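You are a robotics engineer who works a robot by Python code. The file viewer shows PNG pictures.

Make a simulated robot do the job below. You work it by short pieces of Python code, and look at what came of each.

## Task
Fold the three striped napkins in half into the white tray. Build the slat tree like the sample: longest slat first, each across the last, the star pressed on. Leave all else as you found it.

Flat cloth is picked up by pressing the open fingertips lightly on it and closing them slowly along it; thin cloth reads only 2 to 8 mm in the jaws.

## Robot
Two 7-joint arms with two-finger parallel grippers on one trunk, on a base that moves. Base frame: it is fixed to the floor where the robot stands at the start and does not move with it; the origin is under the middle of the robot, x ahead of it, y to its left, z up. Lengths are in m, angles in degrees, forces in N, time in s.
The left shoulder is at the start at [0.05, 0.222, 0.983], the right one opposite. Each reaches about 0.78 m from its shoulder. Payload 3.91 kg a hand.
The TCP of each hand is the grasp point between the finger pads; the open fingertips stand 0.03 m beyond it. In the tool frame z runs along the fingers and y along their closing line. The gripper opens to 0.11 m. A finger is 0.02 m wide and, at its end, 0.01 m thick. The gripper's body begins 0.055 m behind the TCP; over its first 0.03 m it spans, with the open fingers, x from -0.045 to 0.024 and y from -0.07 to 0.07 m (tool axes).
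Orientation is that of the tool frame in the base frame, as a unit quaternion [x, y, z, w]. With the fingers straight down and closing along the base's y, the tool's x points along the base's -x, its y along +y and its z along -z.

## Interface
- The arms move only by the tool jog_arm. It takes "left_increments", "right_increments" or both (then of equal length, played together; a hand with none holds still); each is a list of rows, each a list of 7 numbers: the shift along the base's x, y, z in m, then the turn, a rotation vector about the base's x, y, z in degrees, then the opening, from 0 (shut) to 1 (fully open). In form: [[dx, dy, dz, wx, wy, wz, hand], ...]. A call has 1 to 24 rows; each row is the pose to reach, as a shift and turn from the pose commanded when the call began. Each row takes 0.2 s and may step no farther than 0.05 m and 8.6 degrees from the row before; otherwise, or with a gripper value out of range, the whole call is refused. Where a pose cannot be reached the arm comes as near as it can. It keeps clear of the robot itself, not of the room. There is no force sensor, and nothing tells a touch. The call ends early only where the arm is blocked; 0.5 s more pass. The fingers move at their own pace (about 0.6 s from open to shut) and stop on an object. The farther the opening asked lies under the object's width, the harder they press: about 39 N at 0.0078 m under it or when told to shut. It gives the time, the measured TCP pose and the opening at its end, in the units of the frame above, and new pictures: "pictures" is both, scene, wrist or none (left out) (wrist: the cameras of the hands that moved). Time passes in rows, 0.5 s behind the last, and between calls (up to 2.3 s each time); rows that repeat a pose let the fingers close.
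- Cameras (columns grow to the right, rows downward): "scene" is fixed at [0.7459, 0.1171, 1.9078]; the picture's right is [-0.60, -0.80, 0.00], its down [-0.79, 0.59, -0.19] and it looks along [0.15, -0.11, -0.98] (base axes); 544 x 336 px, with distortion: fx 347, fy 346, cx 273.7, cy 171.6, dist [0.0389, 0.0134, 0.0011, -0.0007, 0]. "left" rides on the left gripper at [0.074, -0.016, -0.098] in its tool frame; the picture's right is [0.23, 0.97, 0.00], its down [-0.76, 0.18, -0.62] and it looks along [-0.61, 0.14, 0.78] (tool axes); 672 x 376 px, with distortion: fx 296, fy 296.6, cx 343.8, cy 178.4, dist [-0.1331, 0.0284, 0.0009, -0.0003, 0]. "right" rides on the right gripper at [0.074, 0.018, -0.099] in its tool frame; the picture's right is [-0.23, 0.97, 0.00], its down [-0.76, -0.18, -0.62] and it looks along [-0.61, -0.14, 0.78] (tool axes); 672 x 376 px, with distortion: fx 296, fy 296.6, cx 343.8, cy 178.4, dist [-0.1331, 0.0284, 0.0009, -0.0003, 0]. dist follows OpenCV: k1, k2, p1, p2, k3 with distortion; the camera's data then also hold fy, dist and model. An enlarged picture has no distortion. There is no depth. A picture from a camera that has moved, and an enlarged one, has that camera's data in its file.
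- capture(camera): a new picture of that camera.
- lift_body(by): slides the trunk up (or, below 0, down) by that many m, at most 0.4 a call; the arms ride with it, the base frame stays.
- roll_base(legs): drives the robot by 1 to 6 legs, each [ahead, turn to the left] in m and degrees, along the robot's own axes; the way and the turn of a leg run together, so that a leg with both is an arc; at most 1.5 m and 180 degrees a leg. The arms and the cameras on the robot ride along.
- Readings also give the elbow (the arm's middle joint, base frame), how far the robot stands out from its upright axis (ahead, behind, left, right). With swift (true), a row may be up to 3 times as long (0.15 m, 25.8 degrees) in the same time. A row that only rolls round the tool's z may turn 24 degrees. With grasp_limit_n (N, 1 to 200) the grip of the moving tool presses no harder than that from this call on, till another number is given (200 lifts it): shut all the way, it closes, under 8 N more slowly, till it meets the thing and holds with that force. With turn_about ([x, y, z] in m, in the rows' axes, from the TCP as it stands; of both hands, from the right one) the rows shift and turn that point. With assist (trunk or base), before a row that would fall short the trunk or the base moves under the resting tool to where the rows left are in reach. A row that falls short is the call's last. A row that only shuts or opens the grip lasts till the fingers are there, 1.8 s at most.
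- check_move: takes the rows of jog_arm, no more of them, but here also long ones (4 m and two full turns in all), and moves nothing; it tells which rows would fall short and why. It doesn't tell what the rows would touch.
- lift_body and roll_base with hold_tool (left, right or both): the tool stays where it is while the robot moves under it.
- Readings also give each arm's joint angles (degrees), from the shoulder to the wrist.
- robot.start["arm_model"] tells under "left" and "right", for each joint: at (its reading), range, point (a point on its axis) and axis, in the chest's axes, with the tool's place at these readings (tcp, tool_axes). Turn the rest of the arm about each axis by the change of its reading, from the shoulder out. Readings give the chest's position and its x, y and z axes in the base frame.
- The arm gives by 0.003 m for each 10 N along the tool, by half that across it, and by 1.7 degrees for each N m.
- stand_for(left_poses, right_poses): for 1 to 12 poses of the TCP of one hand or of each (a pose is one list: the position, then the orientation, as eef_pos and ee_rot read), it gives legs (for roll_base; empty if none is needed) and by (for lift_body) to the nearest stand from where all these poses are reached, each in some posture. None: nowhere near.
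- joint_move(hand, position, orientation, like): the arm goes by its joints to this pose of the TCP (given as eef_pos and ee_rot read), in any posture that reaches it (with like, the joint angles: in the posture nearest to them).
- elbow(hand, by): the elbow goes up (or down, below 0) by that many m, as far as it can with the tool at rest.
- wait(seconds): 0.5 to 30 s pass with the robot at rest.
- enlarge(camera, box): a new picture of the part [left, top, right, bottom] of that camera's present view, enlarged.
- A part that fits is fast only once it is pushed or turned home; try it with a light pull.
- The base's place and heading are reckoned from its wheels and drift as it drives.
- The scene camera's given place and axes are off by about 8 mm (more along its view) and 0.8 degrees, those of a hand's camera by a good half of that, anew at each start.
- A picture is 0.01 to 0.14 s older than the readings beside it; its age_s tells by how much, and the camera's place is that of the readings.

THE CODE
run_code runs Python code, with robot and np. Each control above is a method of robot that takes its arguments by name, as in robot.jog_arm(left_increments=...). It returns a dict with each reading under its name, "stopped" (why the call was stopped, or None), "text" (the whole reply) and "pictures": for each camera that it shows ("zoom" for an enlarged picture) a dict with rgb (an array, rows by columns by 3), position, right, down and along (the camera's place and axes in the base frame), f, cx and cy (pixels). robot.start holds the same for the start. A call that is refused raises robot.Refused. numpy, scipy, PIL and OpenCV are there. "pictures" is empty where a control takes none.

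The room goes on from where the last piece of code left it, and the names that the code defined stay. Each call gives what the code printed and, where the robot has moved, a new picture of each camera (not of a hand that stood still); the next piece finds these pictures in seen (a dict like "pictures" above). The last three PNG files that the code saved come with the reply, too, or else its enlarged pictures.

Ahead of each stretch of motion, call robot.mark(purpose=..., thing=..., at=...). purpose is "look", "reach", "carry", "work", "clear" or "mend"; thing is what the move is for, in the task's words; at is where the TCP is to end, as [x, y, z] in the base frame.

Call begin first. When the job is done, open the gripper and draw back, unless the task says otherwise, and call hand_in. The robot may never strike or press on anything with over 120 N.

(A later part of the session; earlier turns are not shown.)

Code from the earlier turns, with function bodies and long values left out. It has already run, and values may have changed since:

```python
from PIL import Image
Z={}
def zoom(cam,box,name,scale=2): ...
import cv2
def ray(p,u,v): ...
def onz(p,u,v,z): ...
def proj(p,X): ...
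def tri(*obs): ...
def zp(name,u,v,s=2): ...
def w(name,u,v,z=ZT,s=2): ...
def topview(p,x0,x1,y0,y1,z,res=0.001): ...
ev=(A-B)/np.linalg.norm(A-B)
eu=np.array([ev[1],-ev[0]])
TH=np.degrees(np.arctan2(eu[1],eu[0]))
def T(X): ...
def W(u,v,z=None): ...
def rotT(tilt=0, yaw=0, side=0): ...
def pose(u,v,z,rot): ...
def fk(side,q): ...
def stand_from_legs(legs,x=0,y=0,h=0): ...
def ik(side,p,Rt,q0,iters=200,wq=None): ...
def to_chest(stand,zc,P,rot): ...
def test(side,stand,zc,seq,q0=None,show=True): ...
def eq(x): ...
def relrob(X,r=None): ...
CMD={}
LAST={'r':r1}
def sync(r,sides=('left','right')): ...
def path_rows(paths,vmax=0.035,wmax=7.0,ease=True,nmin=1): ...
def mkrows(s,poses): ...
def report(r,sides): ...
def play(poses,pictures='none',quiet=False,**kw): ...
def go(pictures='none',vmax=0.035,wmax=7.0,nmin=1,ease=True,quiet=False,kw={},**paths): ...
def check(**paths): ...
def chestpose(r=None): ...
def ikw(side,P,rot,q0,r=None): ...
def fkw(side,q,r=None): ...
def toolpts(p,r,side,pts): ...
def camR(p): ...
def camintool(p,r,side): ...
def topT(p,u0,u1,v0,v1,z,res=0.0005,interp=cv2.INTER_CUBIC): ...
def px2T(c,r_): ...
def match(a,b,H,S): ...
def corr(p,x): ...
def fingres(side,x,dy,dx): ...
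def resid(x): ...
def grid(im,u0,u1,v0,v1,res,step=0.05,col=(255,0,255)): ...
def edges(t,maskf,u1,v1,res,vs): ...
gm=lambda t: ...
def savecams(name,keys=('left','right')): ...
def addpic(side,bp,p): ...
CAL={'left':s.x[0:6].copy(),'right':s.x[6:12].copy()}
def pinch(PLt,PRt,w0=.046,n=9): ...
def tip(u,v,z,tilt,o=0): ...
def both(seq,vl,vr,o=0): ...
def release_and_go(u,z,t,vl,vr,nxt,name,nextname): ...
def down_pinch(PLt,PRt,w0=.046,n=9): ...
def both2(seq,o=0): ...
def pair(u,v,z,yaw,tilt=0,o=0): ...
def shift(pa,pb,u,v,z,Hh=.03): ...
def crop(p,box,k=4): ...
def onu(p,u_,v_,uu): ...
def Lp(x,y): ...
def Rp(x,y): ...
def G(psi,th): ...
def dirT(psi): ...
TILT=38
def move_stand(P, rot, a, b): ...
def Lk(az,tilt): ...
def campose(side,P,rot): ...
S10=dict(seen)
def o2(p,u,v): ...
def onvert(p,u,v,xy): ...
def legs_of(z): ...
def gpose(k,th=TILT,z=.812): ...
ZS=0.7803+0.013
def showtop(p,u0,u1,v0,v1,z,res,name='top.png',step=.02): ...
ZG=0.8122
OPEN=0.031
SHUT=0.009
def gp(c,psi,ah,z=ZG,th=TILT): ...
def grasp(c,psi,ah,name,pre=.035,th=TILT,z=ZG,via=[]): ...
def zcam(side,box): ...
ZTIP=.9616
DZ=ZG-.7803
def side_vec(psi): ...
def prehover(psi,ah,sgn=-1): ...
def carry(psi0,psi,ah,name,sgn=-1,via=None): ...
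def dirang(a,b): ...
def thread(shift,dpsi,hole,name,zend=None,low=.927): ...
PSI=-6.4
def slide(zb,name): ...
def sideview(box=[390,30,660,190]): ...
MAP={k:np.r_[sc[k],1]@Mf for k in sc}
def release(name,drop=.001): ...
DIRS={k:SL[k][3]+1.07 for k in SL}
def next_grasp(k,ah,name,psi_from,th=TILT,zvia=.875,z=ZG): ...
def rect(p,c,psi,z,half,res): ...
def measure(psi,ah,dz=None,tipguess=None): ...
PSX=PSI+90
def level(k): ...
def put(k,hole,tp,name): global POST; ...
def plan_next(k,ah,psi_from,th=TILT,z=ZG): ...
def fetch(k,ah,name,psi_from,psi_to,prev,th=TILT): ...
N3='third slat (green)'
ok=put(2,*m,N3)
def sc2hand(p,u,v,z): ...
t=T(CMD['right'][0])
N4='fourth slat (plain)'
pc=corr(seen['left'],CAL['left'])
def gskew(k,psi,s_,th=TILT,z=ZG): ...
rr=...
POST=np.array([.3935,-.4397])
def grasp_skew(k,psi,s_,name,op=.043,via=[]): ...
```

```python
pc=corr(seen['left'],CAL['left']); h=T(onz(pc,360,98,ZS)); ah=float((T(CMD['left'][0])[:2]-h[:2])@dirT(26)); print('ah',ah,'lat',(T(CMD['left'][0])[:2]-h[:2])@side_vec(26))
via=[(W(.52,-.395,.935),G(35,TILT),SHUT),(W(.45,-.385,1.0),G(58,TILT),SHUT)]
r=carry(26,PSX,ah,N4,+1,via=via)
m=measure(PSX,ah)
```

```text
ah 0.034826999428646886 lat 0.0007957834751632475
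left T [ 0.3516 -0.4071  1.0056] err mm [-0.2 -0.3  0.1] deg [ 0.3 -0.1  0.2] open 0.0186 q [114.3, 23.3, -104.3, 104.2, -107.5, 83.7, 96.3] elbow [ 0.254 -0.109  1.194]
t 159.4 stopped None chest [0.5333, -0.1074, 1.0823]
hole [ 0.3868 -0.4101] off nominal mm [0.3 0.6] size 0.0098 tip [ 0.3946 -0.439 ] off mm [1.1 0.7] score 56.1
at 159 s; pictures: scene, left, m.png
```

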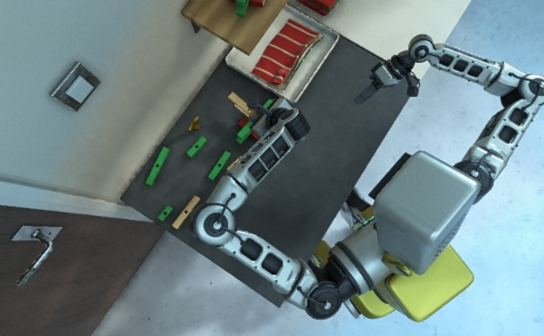

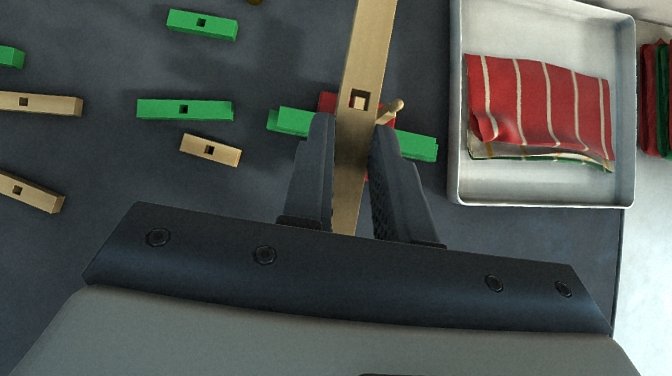

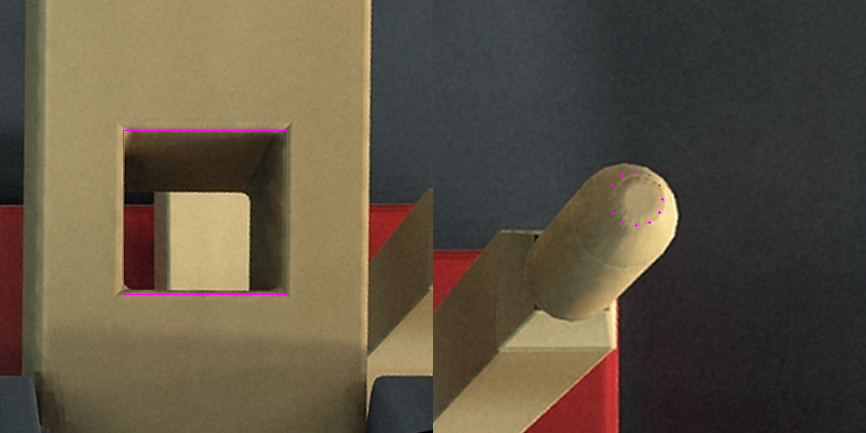

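```python
ok=put(3,*m,N4)
psh=dict(Z['shelf']); psh['position']=psh['position']+np.r_[.011*eu-.007*ev,0]
X,res=tri(o2(psh,915,585),(corr(S10['left'],CAL['left']),588,10)); print('shelf corner',T(X),res)
print('wall (present frame)',sc2hand(*o2(Z['shelf'],165,133),X[2]))
for psi in(16,19,22):
    P,q=gskew('g3',psi,.016); c_,Rc=chestpose(); sh=c_+Rc@[.05,.2222,0]
    print(psi,round(np.linalg.norm(P-q.apply([0,0,.19])-sh),4),'body far corner',T(P+q.apply([.024,-.055,-.055])))
```

```text
left T [ 0.3592 -0.4358  0.9608] err mm [-0.4 -0.2 -0.1] deg [-0.  -0.2 -0.1] open 0.0186 q [108.5, 17.9, -106.6, 99.0, -112.7, 80.6, 98.9] elbow [ 0.26  -0.14   1.169]
t 161.8 stopped None chest [0.5333, -0.1072, 1.0823]
left T [ 0.3596 -0.4358  0.8737] err mm [-0.  -0.1 -0. ] deg [-0.  -0.2 -0.1] open 0.0186 q [99.8, 15.9, -113.0, 98.0, -122.7, 75.4, 106.0] elbow [ 0.269 -0.154  1.125]
t 163.4 stopped None chest [0.5333, -0.1072, 1.0834]
shelf corner [ 0.4367 -0.5135  1.1192] [0.0005, 0.0005]
wall (present frame) [ 0.6459 -0.4904]
16 0.591 body far corner [ 0.6235 -0.0736  0.8703]
19 0.5844 body far corner [ 0.6212 -0.0713  0.8703]
22 0.5778 body far corner [ 0.6188 -0.0691  0.8703]
at 163 s; pictures: scene, left
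```

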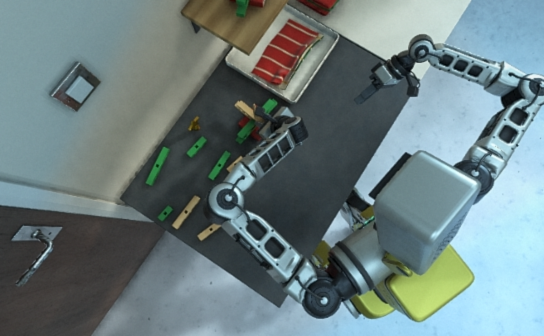

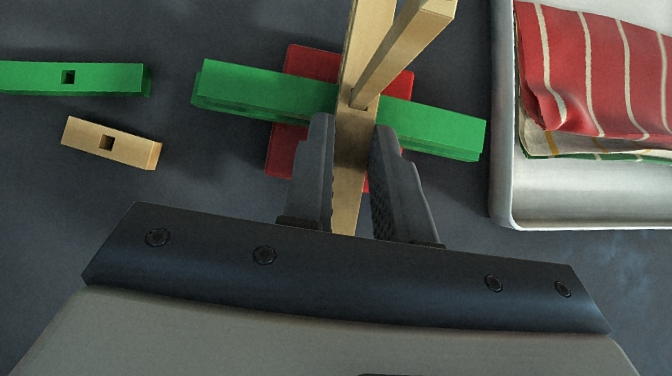

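```python
def away(P,psi_from,psi_to,op=OPEN):
    P0,q0,_=CMD['left']; zt_=q0.apply([0,0,1.]); back=-np.r_[zt_[:2]/np.linalg.norm(zt_[:2]),0]
    v1=P0+back*.035+[0,0,.012]; mid=(v1+P)/2; mid[2]=max(.885,(v1[2]+P[2])/2+.03)
    return [(v1,q0,OPEN),(mid,G((psi_from+psi_to)/2,TILT),op)]
def inhand(psi,ah0):
    P=T(CMD['left'][0]); h0=P[:2]-dirT(psi)*ah0
    p0=corr(robot.capture(camera='left')['pictures']['left'],CAL['left']); q=proj(p0,W(*h0,ZS))
    im,n,back=rect(zcam('left',[int(q[0]-56),int(q[1]-32),int(q[0]+56),int(q[1]+31)]),h0,psi,ZS,.0125,.0001)
    g=cv2.blur(im.astype('f4').mean(-1),(90,90))[45:-45,n-20:n+21]; i,j=np.unravel_index(g.argmin(),g.shape)
    return float((P[:2]-back(i+45,j+n-20))@dirT(psi))
N5='fifth slat (green)'
P,q=gskew('g3',23,.016)
c=check(left=away(P,PSX,23)+[(P+[0,0,.045],q,.037),(P,q,.037)])
if ok and 'every row' in c['text']:
    release(N4,.0006)
    r=grasp_skew('g3',23,.016,N5,op=.037,via=away(P,PSX,23,.037))
    if .016<r['left_opening']<.0205:
        ah=inhand(23,.031); print('ah',ah)
        r=carry(23,PSI,ah,N5,-1)
        m=measure(PSI,ah)
```

```text
every row is in reach
left T [ 0.5725 -0.1034  0.8121] err mm [-0.7 -0.  -0.1] deg [ 0.1 -0.1 -0.1] open 0.0186 q [77.7, 47.0, -96.7, 31.1, -42.2, 61.3, -78.0] elbow [0.248 0.004 1.035]
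t 171.9 stopped None chest [0.5333, -0.1072, 1.0833]
ah 0.0304
left T [ 0.3713 -0.3914  1.0059] err mm [-0.   0.1  0.4] deg [ 0.  -0.1  0.1] open 0.0186 q [108.3, 41.8, -103.0, 89.1, -55.2, 57.3, -36.1] elbow [ 0.252 -0.019  1.153]
t 175.2 stopped None chest [0.5332, -0.1071, 1.0829]
hole [ 0.3671 -0.4229] off nominal mm [-0.8 -1.2] size 0.0098 tip [ 0.3946 -0.4393] off mm [0.6 0.1] score 57.6
at 175 s; pictures: scene, left, m.png
```

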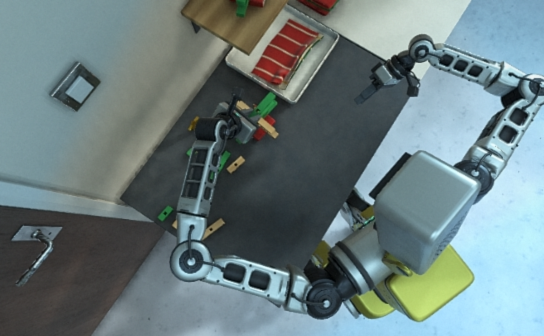

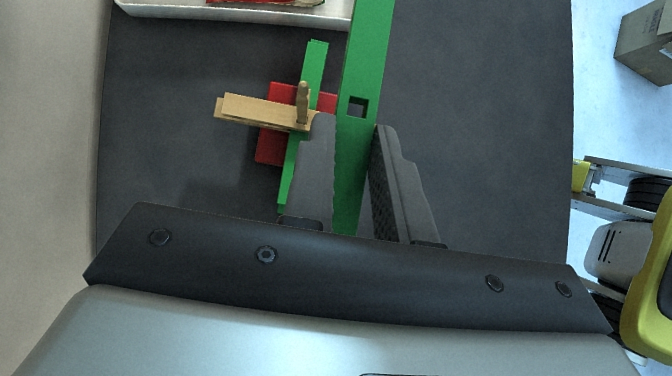

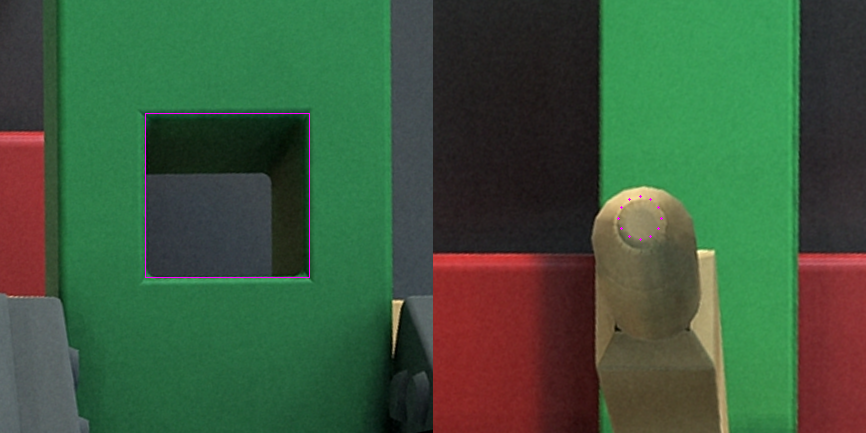

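```python
def next_grasp(k,ah,name,psi_from,th=TILT,z=ZG):
    P,q=gp(MAP[k],DIRS[k],ah,z,th)
    return grasp(MAP[k],DIRS[k],ah,name,th=th,z=z,via=away(P,psi_from,DIRS[k]))
N6='sixth slat (plain)'
if put(4,*m,N5): m=fetch('w3',.032,N6,PSI,PSX,N5)
```

```text
left T [ 0.3988 -0.408   0.9612] err mm [ 0.1 -0.1  0.3] deg [-0.1 -0.   0.1] open 0.0186 q [101.4, 37.2, -102.6, 80.7, -55.9, 55.3, -41.7] elbow [ 0.264 -0.044  1.128]
t 177.7 stopped None chest [0.5333, -0.1072, 1.0829]
left T [ 0.3985 -0.4076  0.8863] err mm [-0.3  0.2 -0.4] deg [ 0.  -0.1  0.1] open 0.0186 q [94.2, 36.7, -105.7, 80.4, -57.5, 47.5, -45.7] elbow [ 0.268 -0.048  1.096]
t 179.2 stopped None chest [0.5333, -0.1072, 1.0828]
every row is in reach
left T [ 0.4108 -0.0302  0.8124] err mm [-0.4  0.3  0.2] deg [-0.1 -0.2  0. ] open 0.0186 q [83.2, 79.0, -106.2, 73.0, -42.6, 64.9, -94.8] elbow [0.149 0.132 1.069]
t 185.9 stopped None chest [0.5332, -0.1073, 1.0833]
left T [ 0.3523 -0.4068  1.0053] err mm [-0.2 -0.4 -0.2] deg [ 0.2 -0.3 -0.2] open 0.0186 q [108.5, 24.6, -97.8, 104.6, -112.0, 88.4, 94.4] elbow [ 0.262 -0.107  1.169]
t 189.3 stopped None chest [0.5333, -0.1073, 1.083]
hole [ 0.3833 -0.4093] off nominal mm [-1.2  0.7] size 0.0097 tip [ 0.3945 -0.4388] off mm [0.2 0.5] score 57.3
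at 189 s; pictures: scene, left, m.png
```

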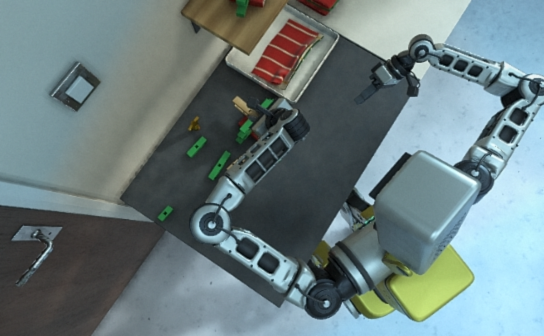

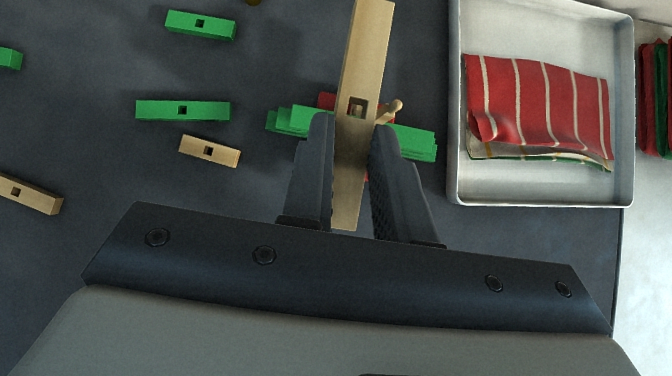

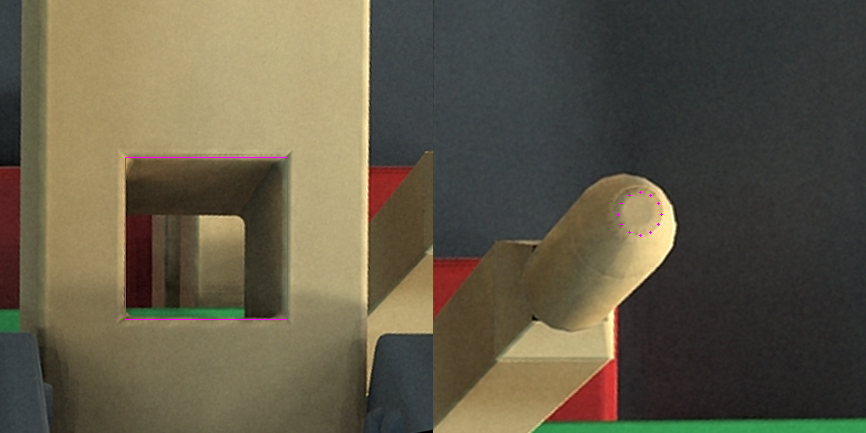

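```python
def carry(psi0,psi,ah,name,sgn=-1,via=None):
    P0,q0,_=CMD['left']; P,q=prehover(psi,ah,sgn)
    robot.mark(purpose='carry',thing=name,at=list(gp(POST,psi,ah,ZTIP+DZ)[0]))
    if via is None:
        mid=(P0+P)/2; mid[2]=.965 if np.linalg.norm((P-P0)[:2])>.3 else .988; via=[(mid,G((psi0+psi)/2,TILT),SHUT)]
    return go(left=[(P0+[0,0,.035],q0,SHUT)]+via+[(P,q,SHUT)],vmax=.035)
N7='seventh slat (green)'
if put(5,*m,N6): m=fetch('g4',.038,N7,PSX,PSI,N6)
```

```text
left T [ 0.364  -0.4359  0.9609] err mm [-0.   0.1 -0. ] deg [-0.2 -0.   0.1] open 0.0186 q [103.9, 19.1, -101.4, 98.0, -116.0, 84.0, 96.4] elbow [ 0.267 -0.137  1.149]
t 191.9 stopped None chest [0.5333, -0.1072, 1.0834]
left T [ 0.3641 -0.4358  0.8997] err mm [0.1 0.2 0. ] deg [-0.1 -0.1 -0.1] open 0.0186 q [97.6, 18.3, -105.4, 97.9, -123.2, 80.5, 100.5] elbow [ 0.271 -0.142  1.116]
t 193.4 stopped None chest [0.5333, -0.1072, 1.0834]
every row is in reach
left T [ 0.4097 -0.2102  0.8118] err mm [-0.8  0.2 -0.4] deg [ 0.1 -0.1 -0. ] open 0.0186 q [86.8, 65.1, -108.7, 89.5, -55.5, 43.9, -62.2] elbow [0.202 0.084 1.068]
t 199.4 stopped None chest [0.5333, -0.1072, 1.0826]
left T [ 0.3719 -0.3918  1.0052] err mm [ 0.4 -0.4 -0.3] deg [ 0.2  0.2 -0.3] open 0.0186 q [107.0, 41.8, -101.4, 88.7, -56.3, 58.4, -35.9] elbow [ 0.253 -0.019  1.149]
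t 201.8 stopped None chest [0.5335, -0.1074, 1.0837]
hole [ 0.3666 -0.4298] off nominal mm [-0.8 -0.8] size 0.0097 tip [ 0.3947 -0.4396] off mm [ 0.3 -0.5] score 56.7
at 202 s; pictures: scene, left, m.png
```

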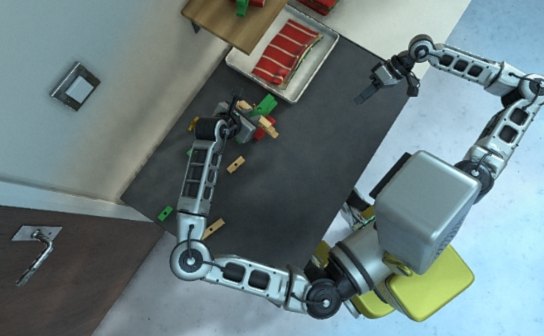

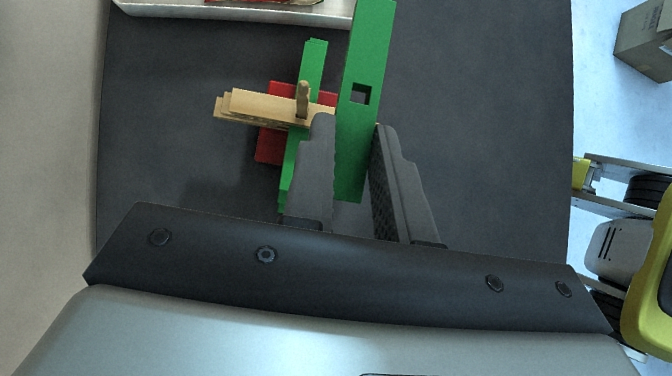

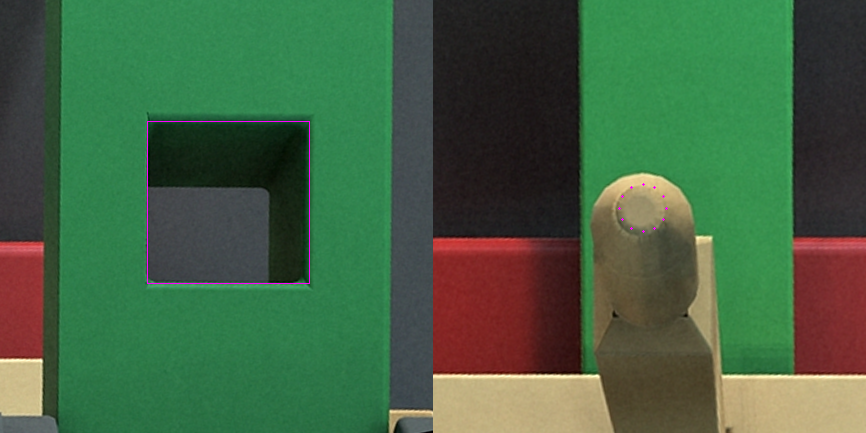

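```python
N8='eighth slat (plain)'
if put(6,*m,N7):
    sv=sideview([390,30,620,170])
    m=fetch('w4',.032,N8,PSI,PSX,N7)
```

```text
left T [ 0.3993 -0.4013  0.9604] err mm [-0.4 -0.4 -0.5] deg [ 0.2  0.2 -0.3] open 0.0186 q [100.3, 38.3, -101.0, 81.2, -57.0, 56.4, -41.9] elbow [ 0.264 -0.039  1.124]
t 204.1 stopped None chest [0.5334, -0.1072, 1.0837]
left T [ 0.3995 -0.4012  0.9123] err mm [-0.2 -0.2 -0.4] deg [ 0.1  0.1 -0.2] open 0.0186 q [95.0, 38.2, -101.9, 81.2, -59.1, 51.9, -44.1] elbow [ 0.266 -0.04   1.101]
t 205.4 stopped None chest [0.5333, -0.1072, 1.0837]
every row is in reach
left T [ 0.3202 -0.0322  0.8118] err mm [-0.6 -0.1 -0.4] deg [-0.2  0.   0.2] open 0.0188 q [81.0, 89.2, -104.4, 90.1, -49.0, 69.5, -102.0] elbow [0.104 0.16  1.076]
t 211.8 stopped None chest [0.5333, -0.1072, 1.0841]
left T [ 0.3523 -0.4065  1.0051] err mm [-0.7 -0.2 -0.4] deg [0.  0.1 0.1] open 0.0186 q [100.7, 24.9, -88.9, 104.3, -117.2, 95.1, 91.5] elbow [ 0.27  -0.108  1.136]
t 215.6 stopped None chest [0.5333, -0.1073, 1.0845]
hole [ 0.382  -0.4085] off nominal mm [-2.8  1.5] size 0.0097 tip [ 0.3948 -0.4392] off mm [0.3 0.1] score 57.1
at 216 s; pictures: scene, left, r.png, m.png
```

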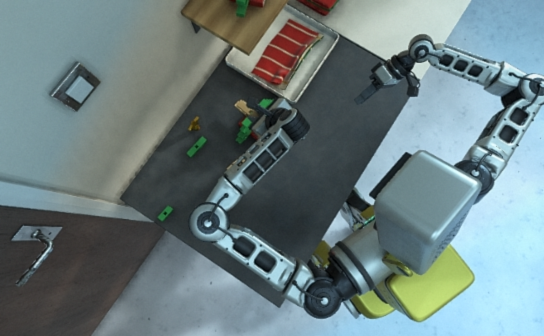

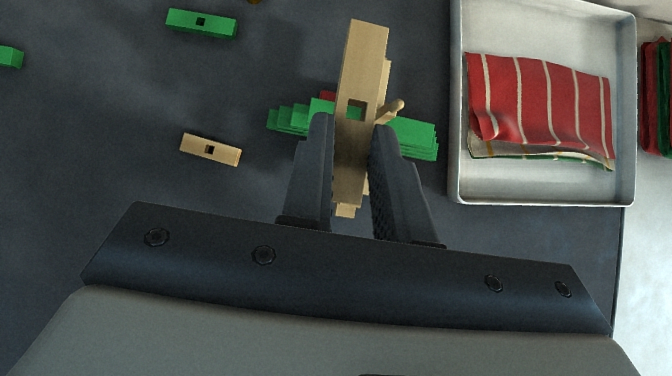

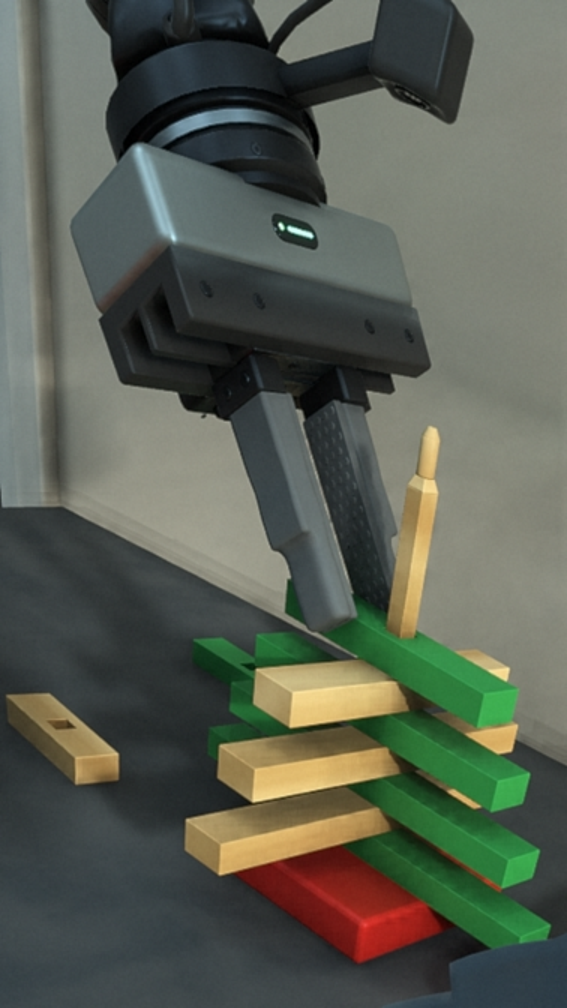

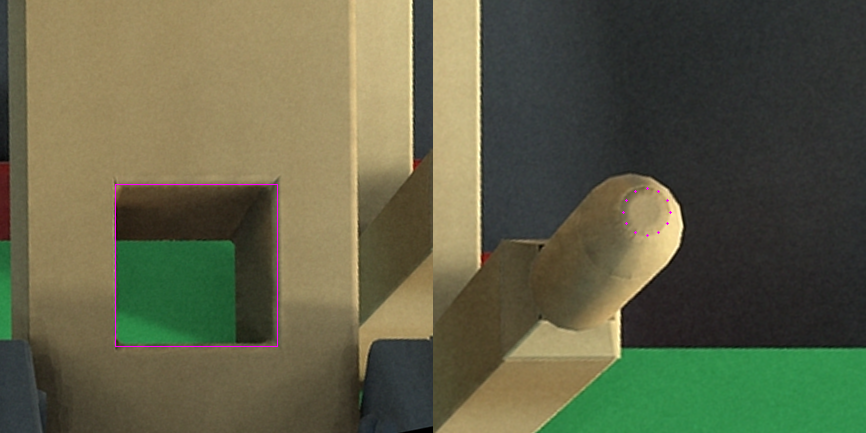

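```python
LENS=[.188,.1745,.161,.147,.134,.120,.106,.093,.079,.065,.051]
def obstacles(n,star=True):
    pts=[W(*POST,z) for z in np.arange(.8,.963,.004)]
    for k in range(n):
        ps=PSI+90*(k%2)
        for a in np.linspace(-LENS[k]/2,LENS[k]/2,21):
            for b in(-.01,0,.01): pts.append(W(*(POST+dirT(ps)*a+side_vec(ps)*b),level(k)+.013))
    if star:
        for dv,z in((0,.848),(.028,.829),(-.028,.829),(.017,.797),(-.017,.797),(0,.82)): pts.append(W(.557,-.312+dv,z))
    for u in np.arange(.435,.65,.01):
        for z in(1.10,1.12): pts.append(W(u,-.495,z))
    for v in np.arange(-.8,-.495,.01):
        for z in(1.10,1.12): pts.append(W(.437,v,z))
    return np.array(pts)
def clearance(poses,obs,held=None):
    out=[]
    for P,q,o in poses:
        X=q.inv().apply(obs-P); o=max(o,.0186)
        bx=[([-.01,o/2,-.055],[.01,o/2+.012,.03]),([-.01,-o/2-.012,-.055],[.01,-o/2,.03]),([-.01,o/2,-.055],[.01,o/2+.02,.01]),([-.01,-o/2-.02,-.055],[.01,-o/2,.01]),([-.024,-.055,-.12],[.024,.055,-.055]),([-.047,-.03,-.12],[-.024,.03,-.055]),([.058,-.036,-.13],[.095,0,-.088]),([-.045,-.045,-.24],[.045,.045,-.12])]
        out.append(min(np.linalg.norm(np.maximum(np.maximum(np.array(a)-X,X-np.array(b)),0),axis=1).min() for a,b in bx))
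    return np.round(np.array(out)*1000).astype(int)
def sim(wp,n,star=True,rel=True,vmax=.026):
    keep=list(CMD['left'])
    if rel:
        P0,q,_=keep; zt_=q.apply([0,0,1.]); back=-np.r_[zt_[:2]/np.linalg.norm(zt_[:2]),0]; CMD['left']=[P0+back*.012+[0,0,.0214],q,OPEN]
    try:
        w_=wp() if callable(wp) else wp
        print(clearance(path_rows(dict(left=w_),vmax=vmax)['left'],obstacles(n,star)))
    finally: CMD['left']=keep
ok=put(7,*m,N8)
P,q=gp(MAP['g5'],DIRS['g5'],.028)
def via_g5(): return away(P,PSX,0)[:1]+[(W(.35,-.345,.955),G(55,TILT),OPEN),(W(.46,-.26,.90),G(10,TILT),OPEN)]
sim(lambda:away(P,PSX,DIRS['g5'])+[(P+[0,0,.035],q,OPEN),(P,q,OPEN)],8)
sim(lambda:via_g5()+[(P+[0,0,.035],q,OPEN),(P,q,OPEN)],8)
```

```text
left T [ 0.3653 -0.437   0.9607] err mm [-0.6  0.  -0.2] deg [-0.   0.1 -0.1] open 0.0186 q [95.9, 19.7, -92.2, 97.4, -122.4, 90.6, 92.2] elbow [ 0.272 -0.136  1.113]
t 218.0 stopped None chest [0.5332, -0.1072, 1.0844]
left T [ 0.3653 -0.437   0.9256] err mm [-0.6  0.  -0.1] deg [ 0.1  0.2 -0. ] open 0.0186 q [92.4, 19.6, -94.5, 97.7, -126.1, 88.3, 94.3] elbow [ 0.273 -0.136  1.095]
t 219.1 stopped None chest [0.5334, -0.1072, 1.0844]
[18 30 26 18  9 18  8 15 30 47 64 52 40 32 29 36 39]
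[18 30 30 27 34 51 54 54 56 64 71 80 74 53 36 29 37 39]
at 219 s; pictures: scene, left
```

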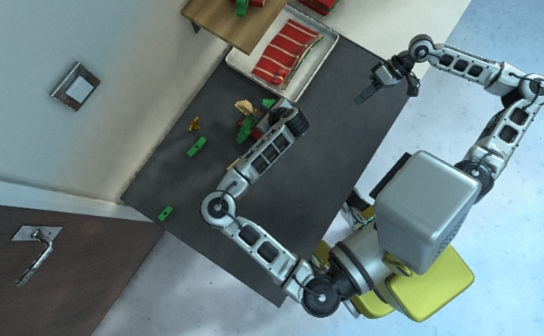

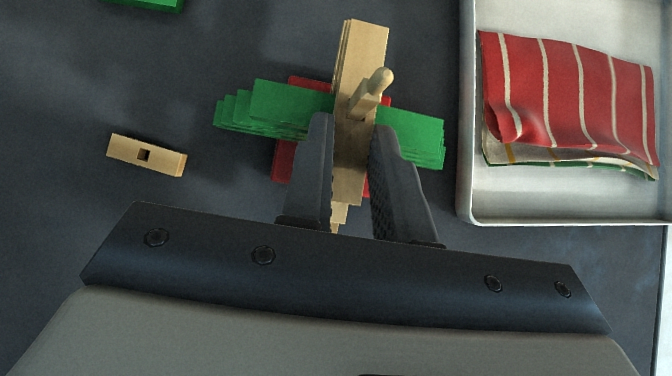

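```python
N9='ninth slat (green)'
c=check(left=via_g5()+[(P+[0,0,.035],q,OPEN),(P,q,OPEN)])
if ok and 'every row' in c['text']:
    release(N8,.0006)
    r=grasp(MAP['g5'],DIRS['g5'],.028,N9,via=via_g5())
    svz=zcam('right',[470,95,550,150]); Image.fromarray(svz['rgb']).resize((1344,756),Image.BICUBIC).save('r.png')
    if .016<r['left_opening']<.0205:
        r=carry(DIRS['g5'],PSI,.028,N9,-1); m=measure(PSI,.028)
```

```text
every row is in reach
left T [ 0.5165 -0.2302  0.8123] err mm [-0.9 -0.6  0.1] deg [-0.2 -0.2 -0.2] open 0.0192 q [73.9, 38.4, -81.6, 37.7, -57.4, 73.2, -86.8] elbow [ 0.258 -0.037  1.019]
t 225.6 stopped None chest [0.5332, -0.1073, 1.0842]
left T [ 0.3713 -0.3913  1.0057] err mm [-0.6 -0.1  0.2] deg [-0.  -0.2 -0.4] open 0.019 q [95.7, 42.4, -85.0, 88.9, -66.9, 65.7, -31.7] elbow [ 0.259 -0.019  1.109]
t 228.3 stopped None chest [0.5333, -0.1072, 1.084]
hole [ 0.3676 -0.4187] off nominal mm [-1.1  0.6] size 0.0104 tip [ 0.3949 -0.4389] off mm [0.2 0.4] score 56.9
at 228 s; pictures: scene, left, r.png, m.png
```

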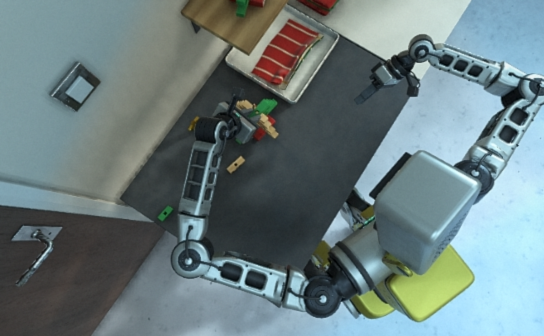

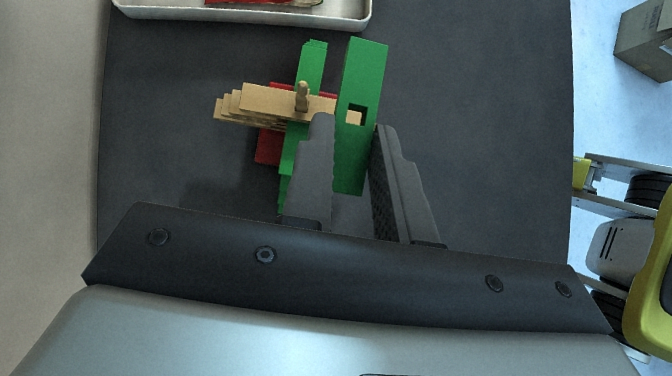

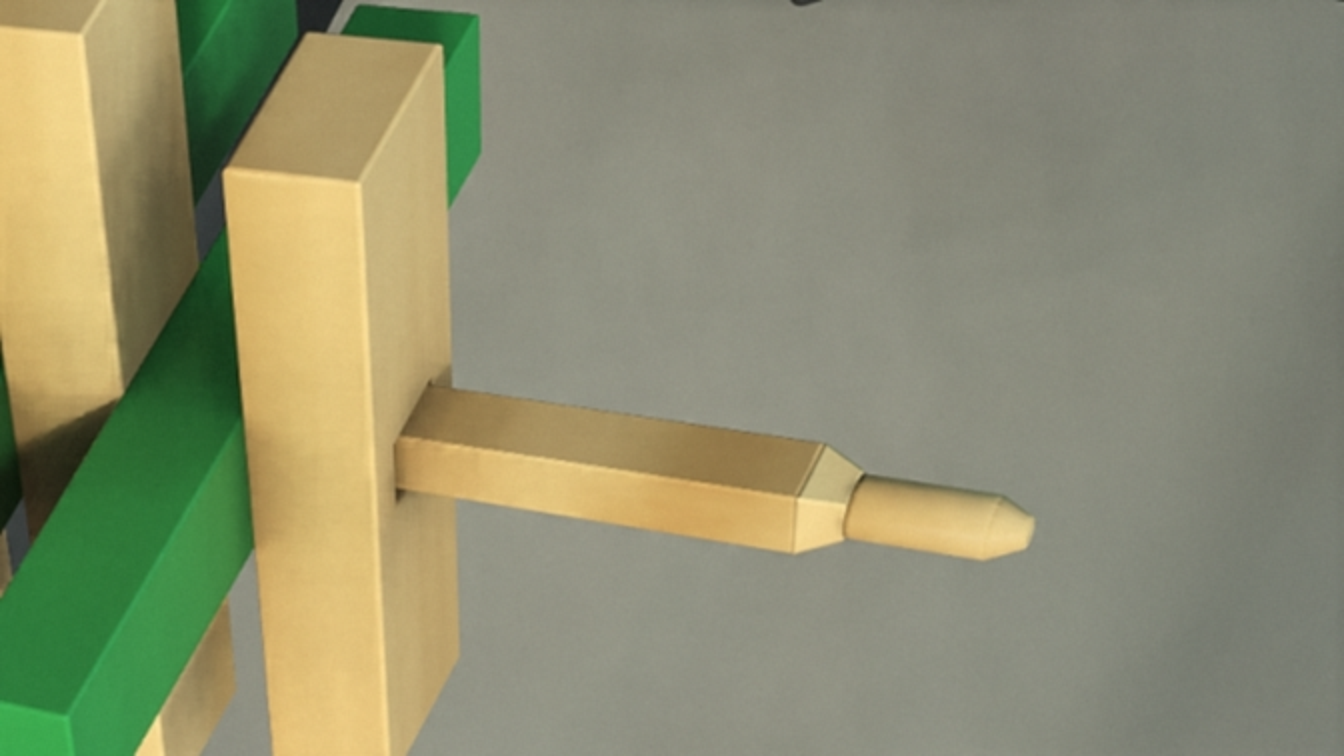

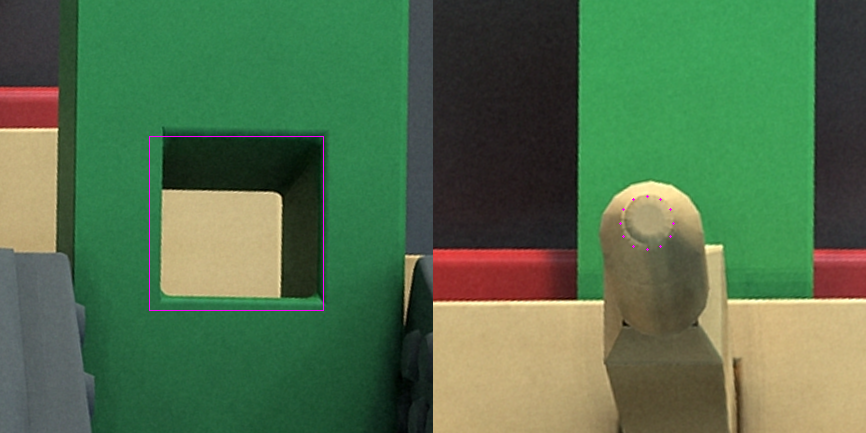

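```python
for nm,qq in[('stack top',(415,441)),('square top',(808,498)),('peg bottom',(857,507)),('tip',(1031,532))]: print(nm,onvert(svz,*qq,W(*POST))[2].round(4))
print('level 8',level(8))
hole=m[0]+6*.00006*(-dirT(PSI))+4*.00006*(-side_vec(PSI))
ok=put(8,hole,m[1],N9)
P,q=gp(MAP['w5'],DIRS['w5'],.024); print(MAP['w5'],DIRS['w5'])
def via_w5(): return away(P,PSI,0)[:1]+[(W(.39,-.285,.925),G(-10,TILT),OPEN)]
sim(lambda:via_w5()+[(P+[0,0,.035],q,OPEN),(P,q,OPEN)],9)
```

```text
stack top 0.9059
square top 0.9427
peg bottom 0.947
tip 0.9617
level 8 0.9062
left T [ 0.3987 -0.4115  0.9609] err mm [-0.6 -0.4 -0. ] deg [-0.1 -0.1 -0.1] open 0.019 q [92.2, 37.3, -87.9, 80.3, -67.0, 62.0, -37.2] elbow [ 0.267 -0.046  1.092]
t 230.6 stopped None chest [0.5333, -0.1072, 1.0813]
left T [ 0.3989 -0.4115  0.9381] err mm [-0.4 -0.3 -0.6] deg [-0.1 -0.2 -0. ] open 0.019 q [89.8, 37.4, -88.5, 80.6, -68.1, 59.8, -38.2] elbow [ 0.268 -0.045  1.081]
t 231.5 stopped None chest [0.5333, -0.1072, 1.0813]
[ 0.369 -0.281] -11.93
[19 35 46 60 68 70 69 65 57 56 59]
at 232 s; pictures: scene, left
```

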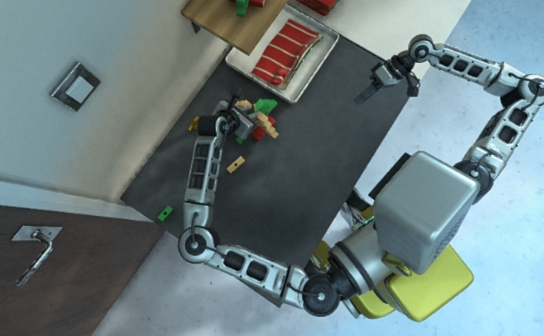

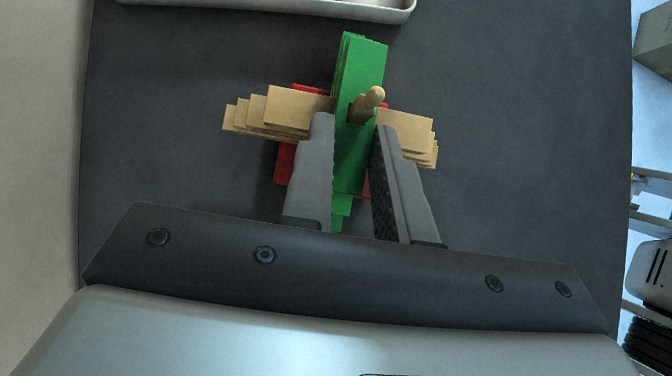

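```python
N10='tenth slat (plain)'
c=check(left=via_w5()+[(P+[0,0,.035],q,OPEN),(P,q,OPEN)])
if ok and 'every row' in c['text']:
    release(N9,.0005)
    r=grasp(MAP['w5'],DIRS['w5'],.024,N10,via=via_w5())
    if .016<r['left_opening']<.0205:
        via=[(W(.368,-.28,.93),G(15,TILT),SHUT),(W(.355,-.345,1.0),G(55,TILT),SHUT)]
        sim([(CMD['left'][0]+[0,0,.035],CMD['left'][1],SHUT)]+via+[prehover(PSX,.024,1)+(SHUT,)],9,rel=False,vmax=.035)
        r=carry(DIRS['w5'],PSX,.024,N10,+1,via=via); m=measure(PSX,.024)
```

```text
every row is in reach
left T [ 0.3734 -0.2577  0.8122] err mm [-0.5 -0.3  0. ] deg [0.2 0.1 0. ] open 0.019 q [71.9, 60.2, -88.3, 90.9, -64.7, 54.9, -64.3] elbow [0.212 0.066 1.034]
t 236.6 stopped None chest [0.5333, -0.1072, 1.0847]
[57 64 74 80 81 82 80 75 73 72 70 63 53 43 37 34]
left T [ 0.3531 -0.4058  1.0057] err mm [-0.2  0.4  0.2] deg [-0.1  0.  -0.2] open 0.019 q [103.9, 25.2, -92.5, 104.4, -114.8, 92.1, 92.4] elbow [ 0.268 -0.106  1.15 ]
t 240.2 stopped None chest [0.5333, -0.1073, 1.0839]
hole [ 0.3762 -0.4075] off nominal mm [-0.9  1.4] size 0.0097 tip [ 0.3951 -0.4383] off mm [0.3 0.7] score 56.5
at 240 s; pictures: scene, left, m.png
```

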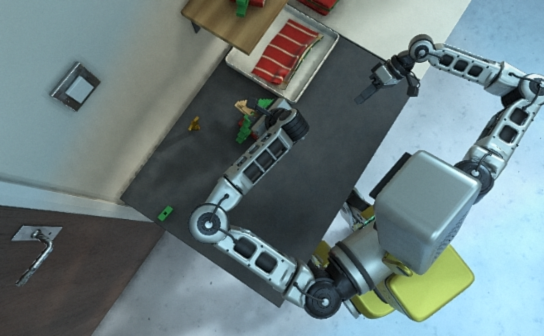

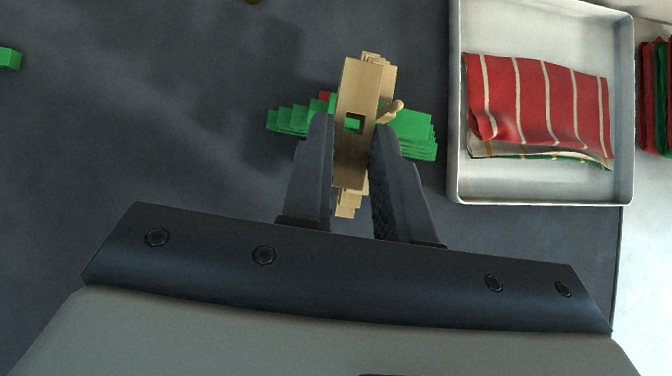

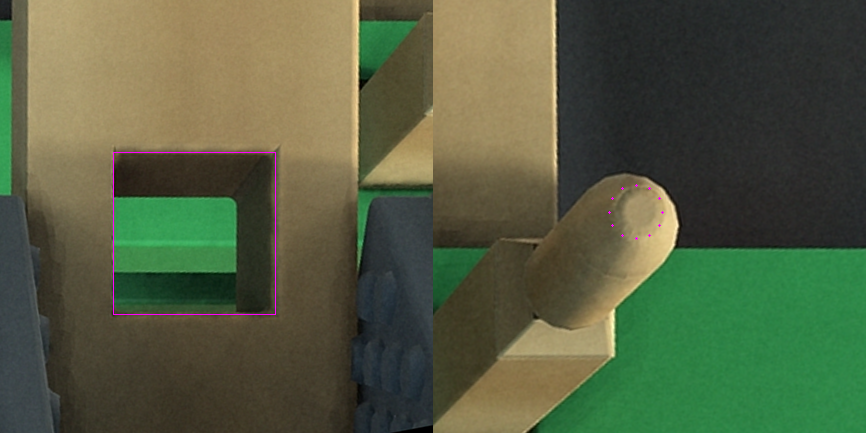

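```python
N11='shortest slat (green)'
ok=put(9,*m,N10)
P,q=gp(MAP['g6'],DIRS['g6'],.018)
def via_g6(): return away(P,PSX,0)[:1]+[(W(.35,-.32,.97),G(58,TILT),OPEN),(W(.43,-.10,.90),G(10,TILT),OPEN)]
sim(lambda:via_g6()+[(P+[0,0,.035],q,OPEN),(P,q,OPEN)],10)
c=check(left=via_g6()+[(P+[0,0,.035],q,OPEN),(P,q,OPEN)])
if ok and 'every row' in c['text']:
    release(N10,.0005)
    r=grasp(MAP['g6'],DIRS['g6'],.018,N11,via=via_g6())
    if .016<r['left_opening']<.0205:
        r=carry(DIRS['g6'],PSI,.018,N11,-1); m=measure(PSI,.018)
```

```text
left T [ 0.3718 -0.4372  0.9602] err mm [-0.2 -0.2 -0.7] deg [-0.1  0.  -0.2] open 0.019 q [98.6, 19.6, -95.6, 96.3, -120.2, 87.4, 92.4] elbow [ 0.271 -0.135  1.125]
t 242.5 stopped None chest [0.5333, -0.1072, 1.0839]
left T [ 0.3718 -0.4372  0.9517] err mm [-0.2 -0.2 -0. ] deg [-0.   0.1 -0.2] open 0.019 q [97.8, 19.7, -96.1, 96.4, -121.1, 86.8, 92.9] elbow [ 0.271 -0.136  1.121]
t 243.3 stopped None chest [0.5333, -0.1072, 1.0839]
[ 19  35  37  35  40  57  67  82  98 115 131 148 165 178 185 193 206 223 242 256 260 261 262]
every row is in reach
left T [ 0.4651 -0.0044  0.8121] err mm [-0.2 -0.1 -0.1] deg [-0.   0.  -0.2] open 0.0192 q [75.2, 64.4, -95.3, 42.4, -42.1, 81.1, -106.6] elbow [0.202 0.082 1.044]
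t 251.2 stopped None chest [0.5333, -0.1073, 1.0832]
left T [ 0.3716 -0.3909  1.0056] err mm [-0.5 -0.2  0.1] deg [ 0.1 -0.2  0.1] open 0.0192 q [102.1, 42.6, -93.8, 89.1, -61.6, 61.6, -33.2] elbow [ 0.256 -0.017  1.129]
t 254.7 stopped None chest [0.5332, -0.1072, 1.0815]
hole [ 0.3693 -0.4072] off nominal mm [-0.9  1.5] size 0.0100 tip [ 0.3946 -0.4388] off mm [-0.3 -0.1] score 56.6
at 255 s; pictures: scene, left, m.png
```

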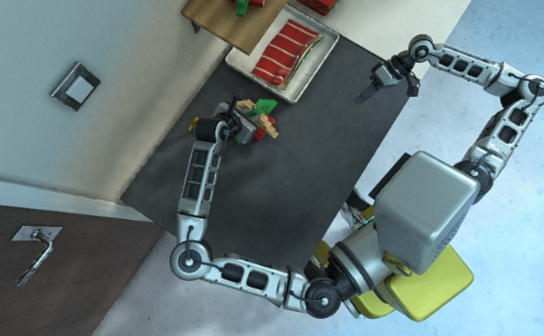

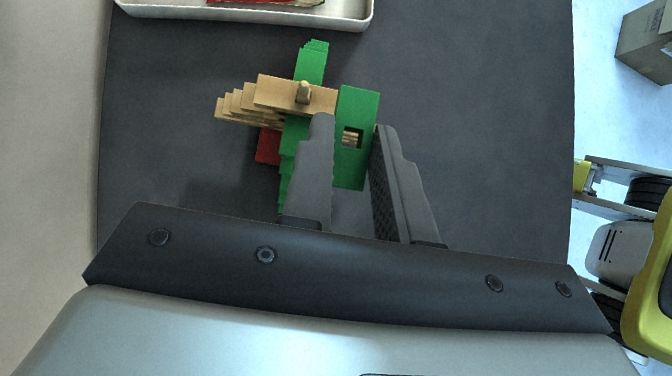

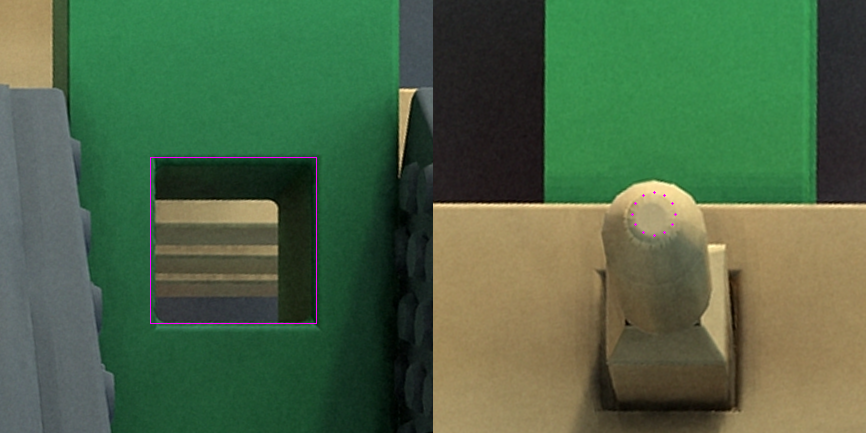

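```python
hole=m[0]+np.array([.00015,.00015])*0+3*.00006*(-side_vec(PSI))
ok=put(10,hole,m[1],N11)
ps=Z['star']; dr=np.array([-.0011,-.0004])
a=sc2hand(*o2(ps,411,483),.829)+dr; b=sc2hand(*o2(ps,601,197),.829)+dr; t=sc2hand(*o2(ps,477,298),.848)+dr
print(a,b,(a+b)/2,np.linalg.norm(a-b),dirang(a,b),'top',t,'thick',np.linalg.norm(sc2hand(*o2(ps,456,288),.848)-sc2hand(*o2(ps,498,308),.848)))
print('socket',sc2hand(*o2(ps,586,446),.7803)+dr)
STAR=(a+b)/2; sdir=dirang(a,b)
c_,Rc=chestpose(); sh=c_+Rc@[.05,.2222,0]
for psi in(0,6,10,14):
    P,q=gp(STAR,psi,.012,.837); print(psi,round(np.linalg.norm(P-q.apply([0,0,.19])-sh),4))
```

```text
left T [ 0.3971 -0.4225  0.9641] err mm [-0.5 -0.2 -0.6] deg [-0.   0.  -0.1] open 0.0192 q [96.7, 35.3, -94.9, 79.1, -61.9, 58.6, -38.4] elbow [ 0.268 -0.056  1.112]
t 257.0 stopped None chest [0.5333, -0.1072, 1.0838]
[ 0.5551 -0.2862] [ 0.5583 -0.3379] [ 0.5567 -0.312 ] 0.051841303557714345 3.544650144746016 top [ 0.5565 -0.3119] thick 0.0070139455862888
socket [ 0.5555 -0.3123]
0 0.5927
6 0.5796
10 0.5711
14 0.5627
at 257 s; pictures: scene, left
```

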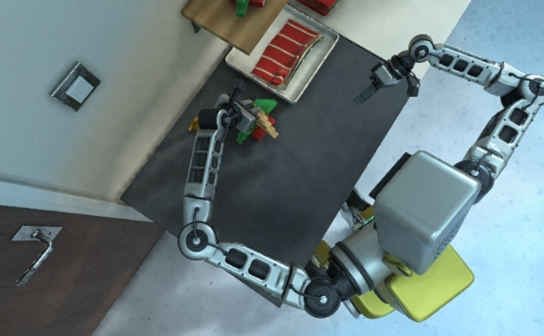

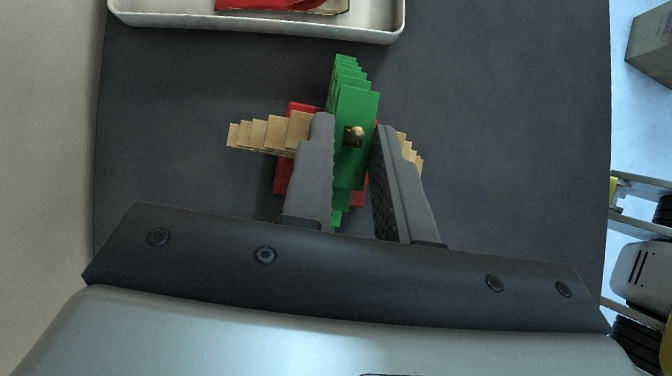

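```python
ZST=.8375; SPS=7
P,q=gp(STAR,SPS,.012,ZST)
def via_s(): return away(P,PSI,0)[:1]+[(W(.49,-.315,.945),G(2,TILT),OPEN),(P+[0,0,.05],q,OPEN),(P,q,OPEN)]
sim(via_s,11)
c=check(left=via_s())
if ok and 'every row' in c['text']:
    release(N11,.0004)
    robot.mark(purpose='reach',thing='star',at=list(P))
    r=go(left=via_s(),vmax=.026)
    pl=zcam('left',[270,85,430,215]); Image.fromarray(pl['rgb']).resize((1344,756),Image.BICUBIC).save('l.png')
    sv=sideview([390,40,560,170])
```

```text
[19 36 44 51 58 69 72 50 33 21 15 15 14]
every row is in reach
left T [ 0.5547 -0.3003  0.8373] err mm [-0.5 -0.4 -0.2] deg [ 0.1  0.2 -0.2] open 0.0314 q [80.0, 27.1, -89.5, 28.3, -54.0, 64.8, -72.5] elbow [ 0.271 -0.096  1.036]
t 261.4 stopped None chest [0.5333, -0.1073, 1.084]
at 261 s; pictures: scene, left, l.png, r.png
```

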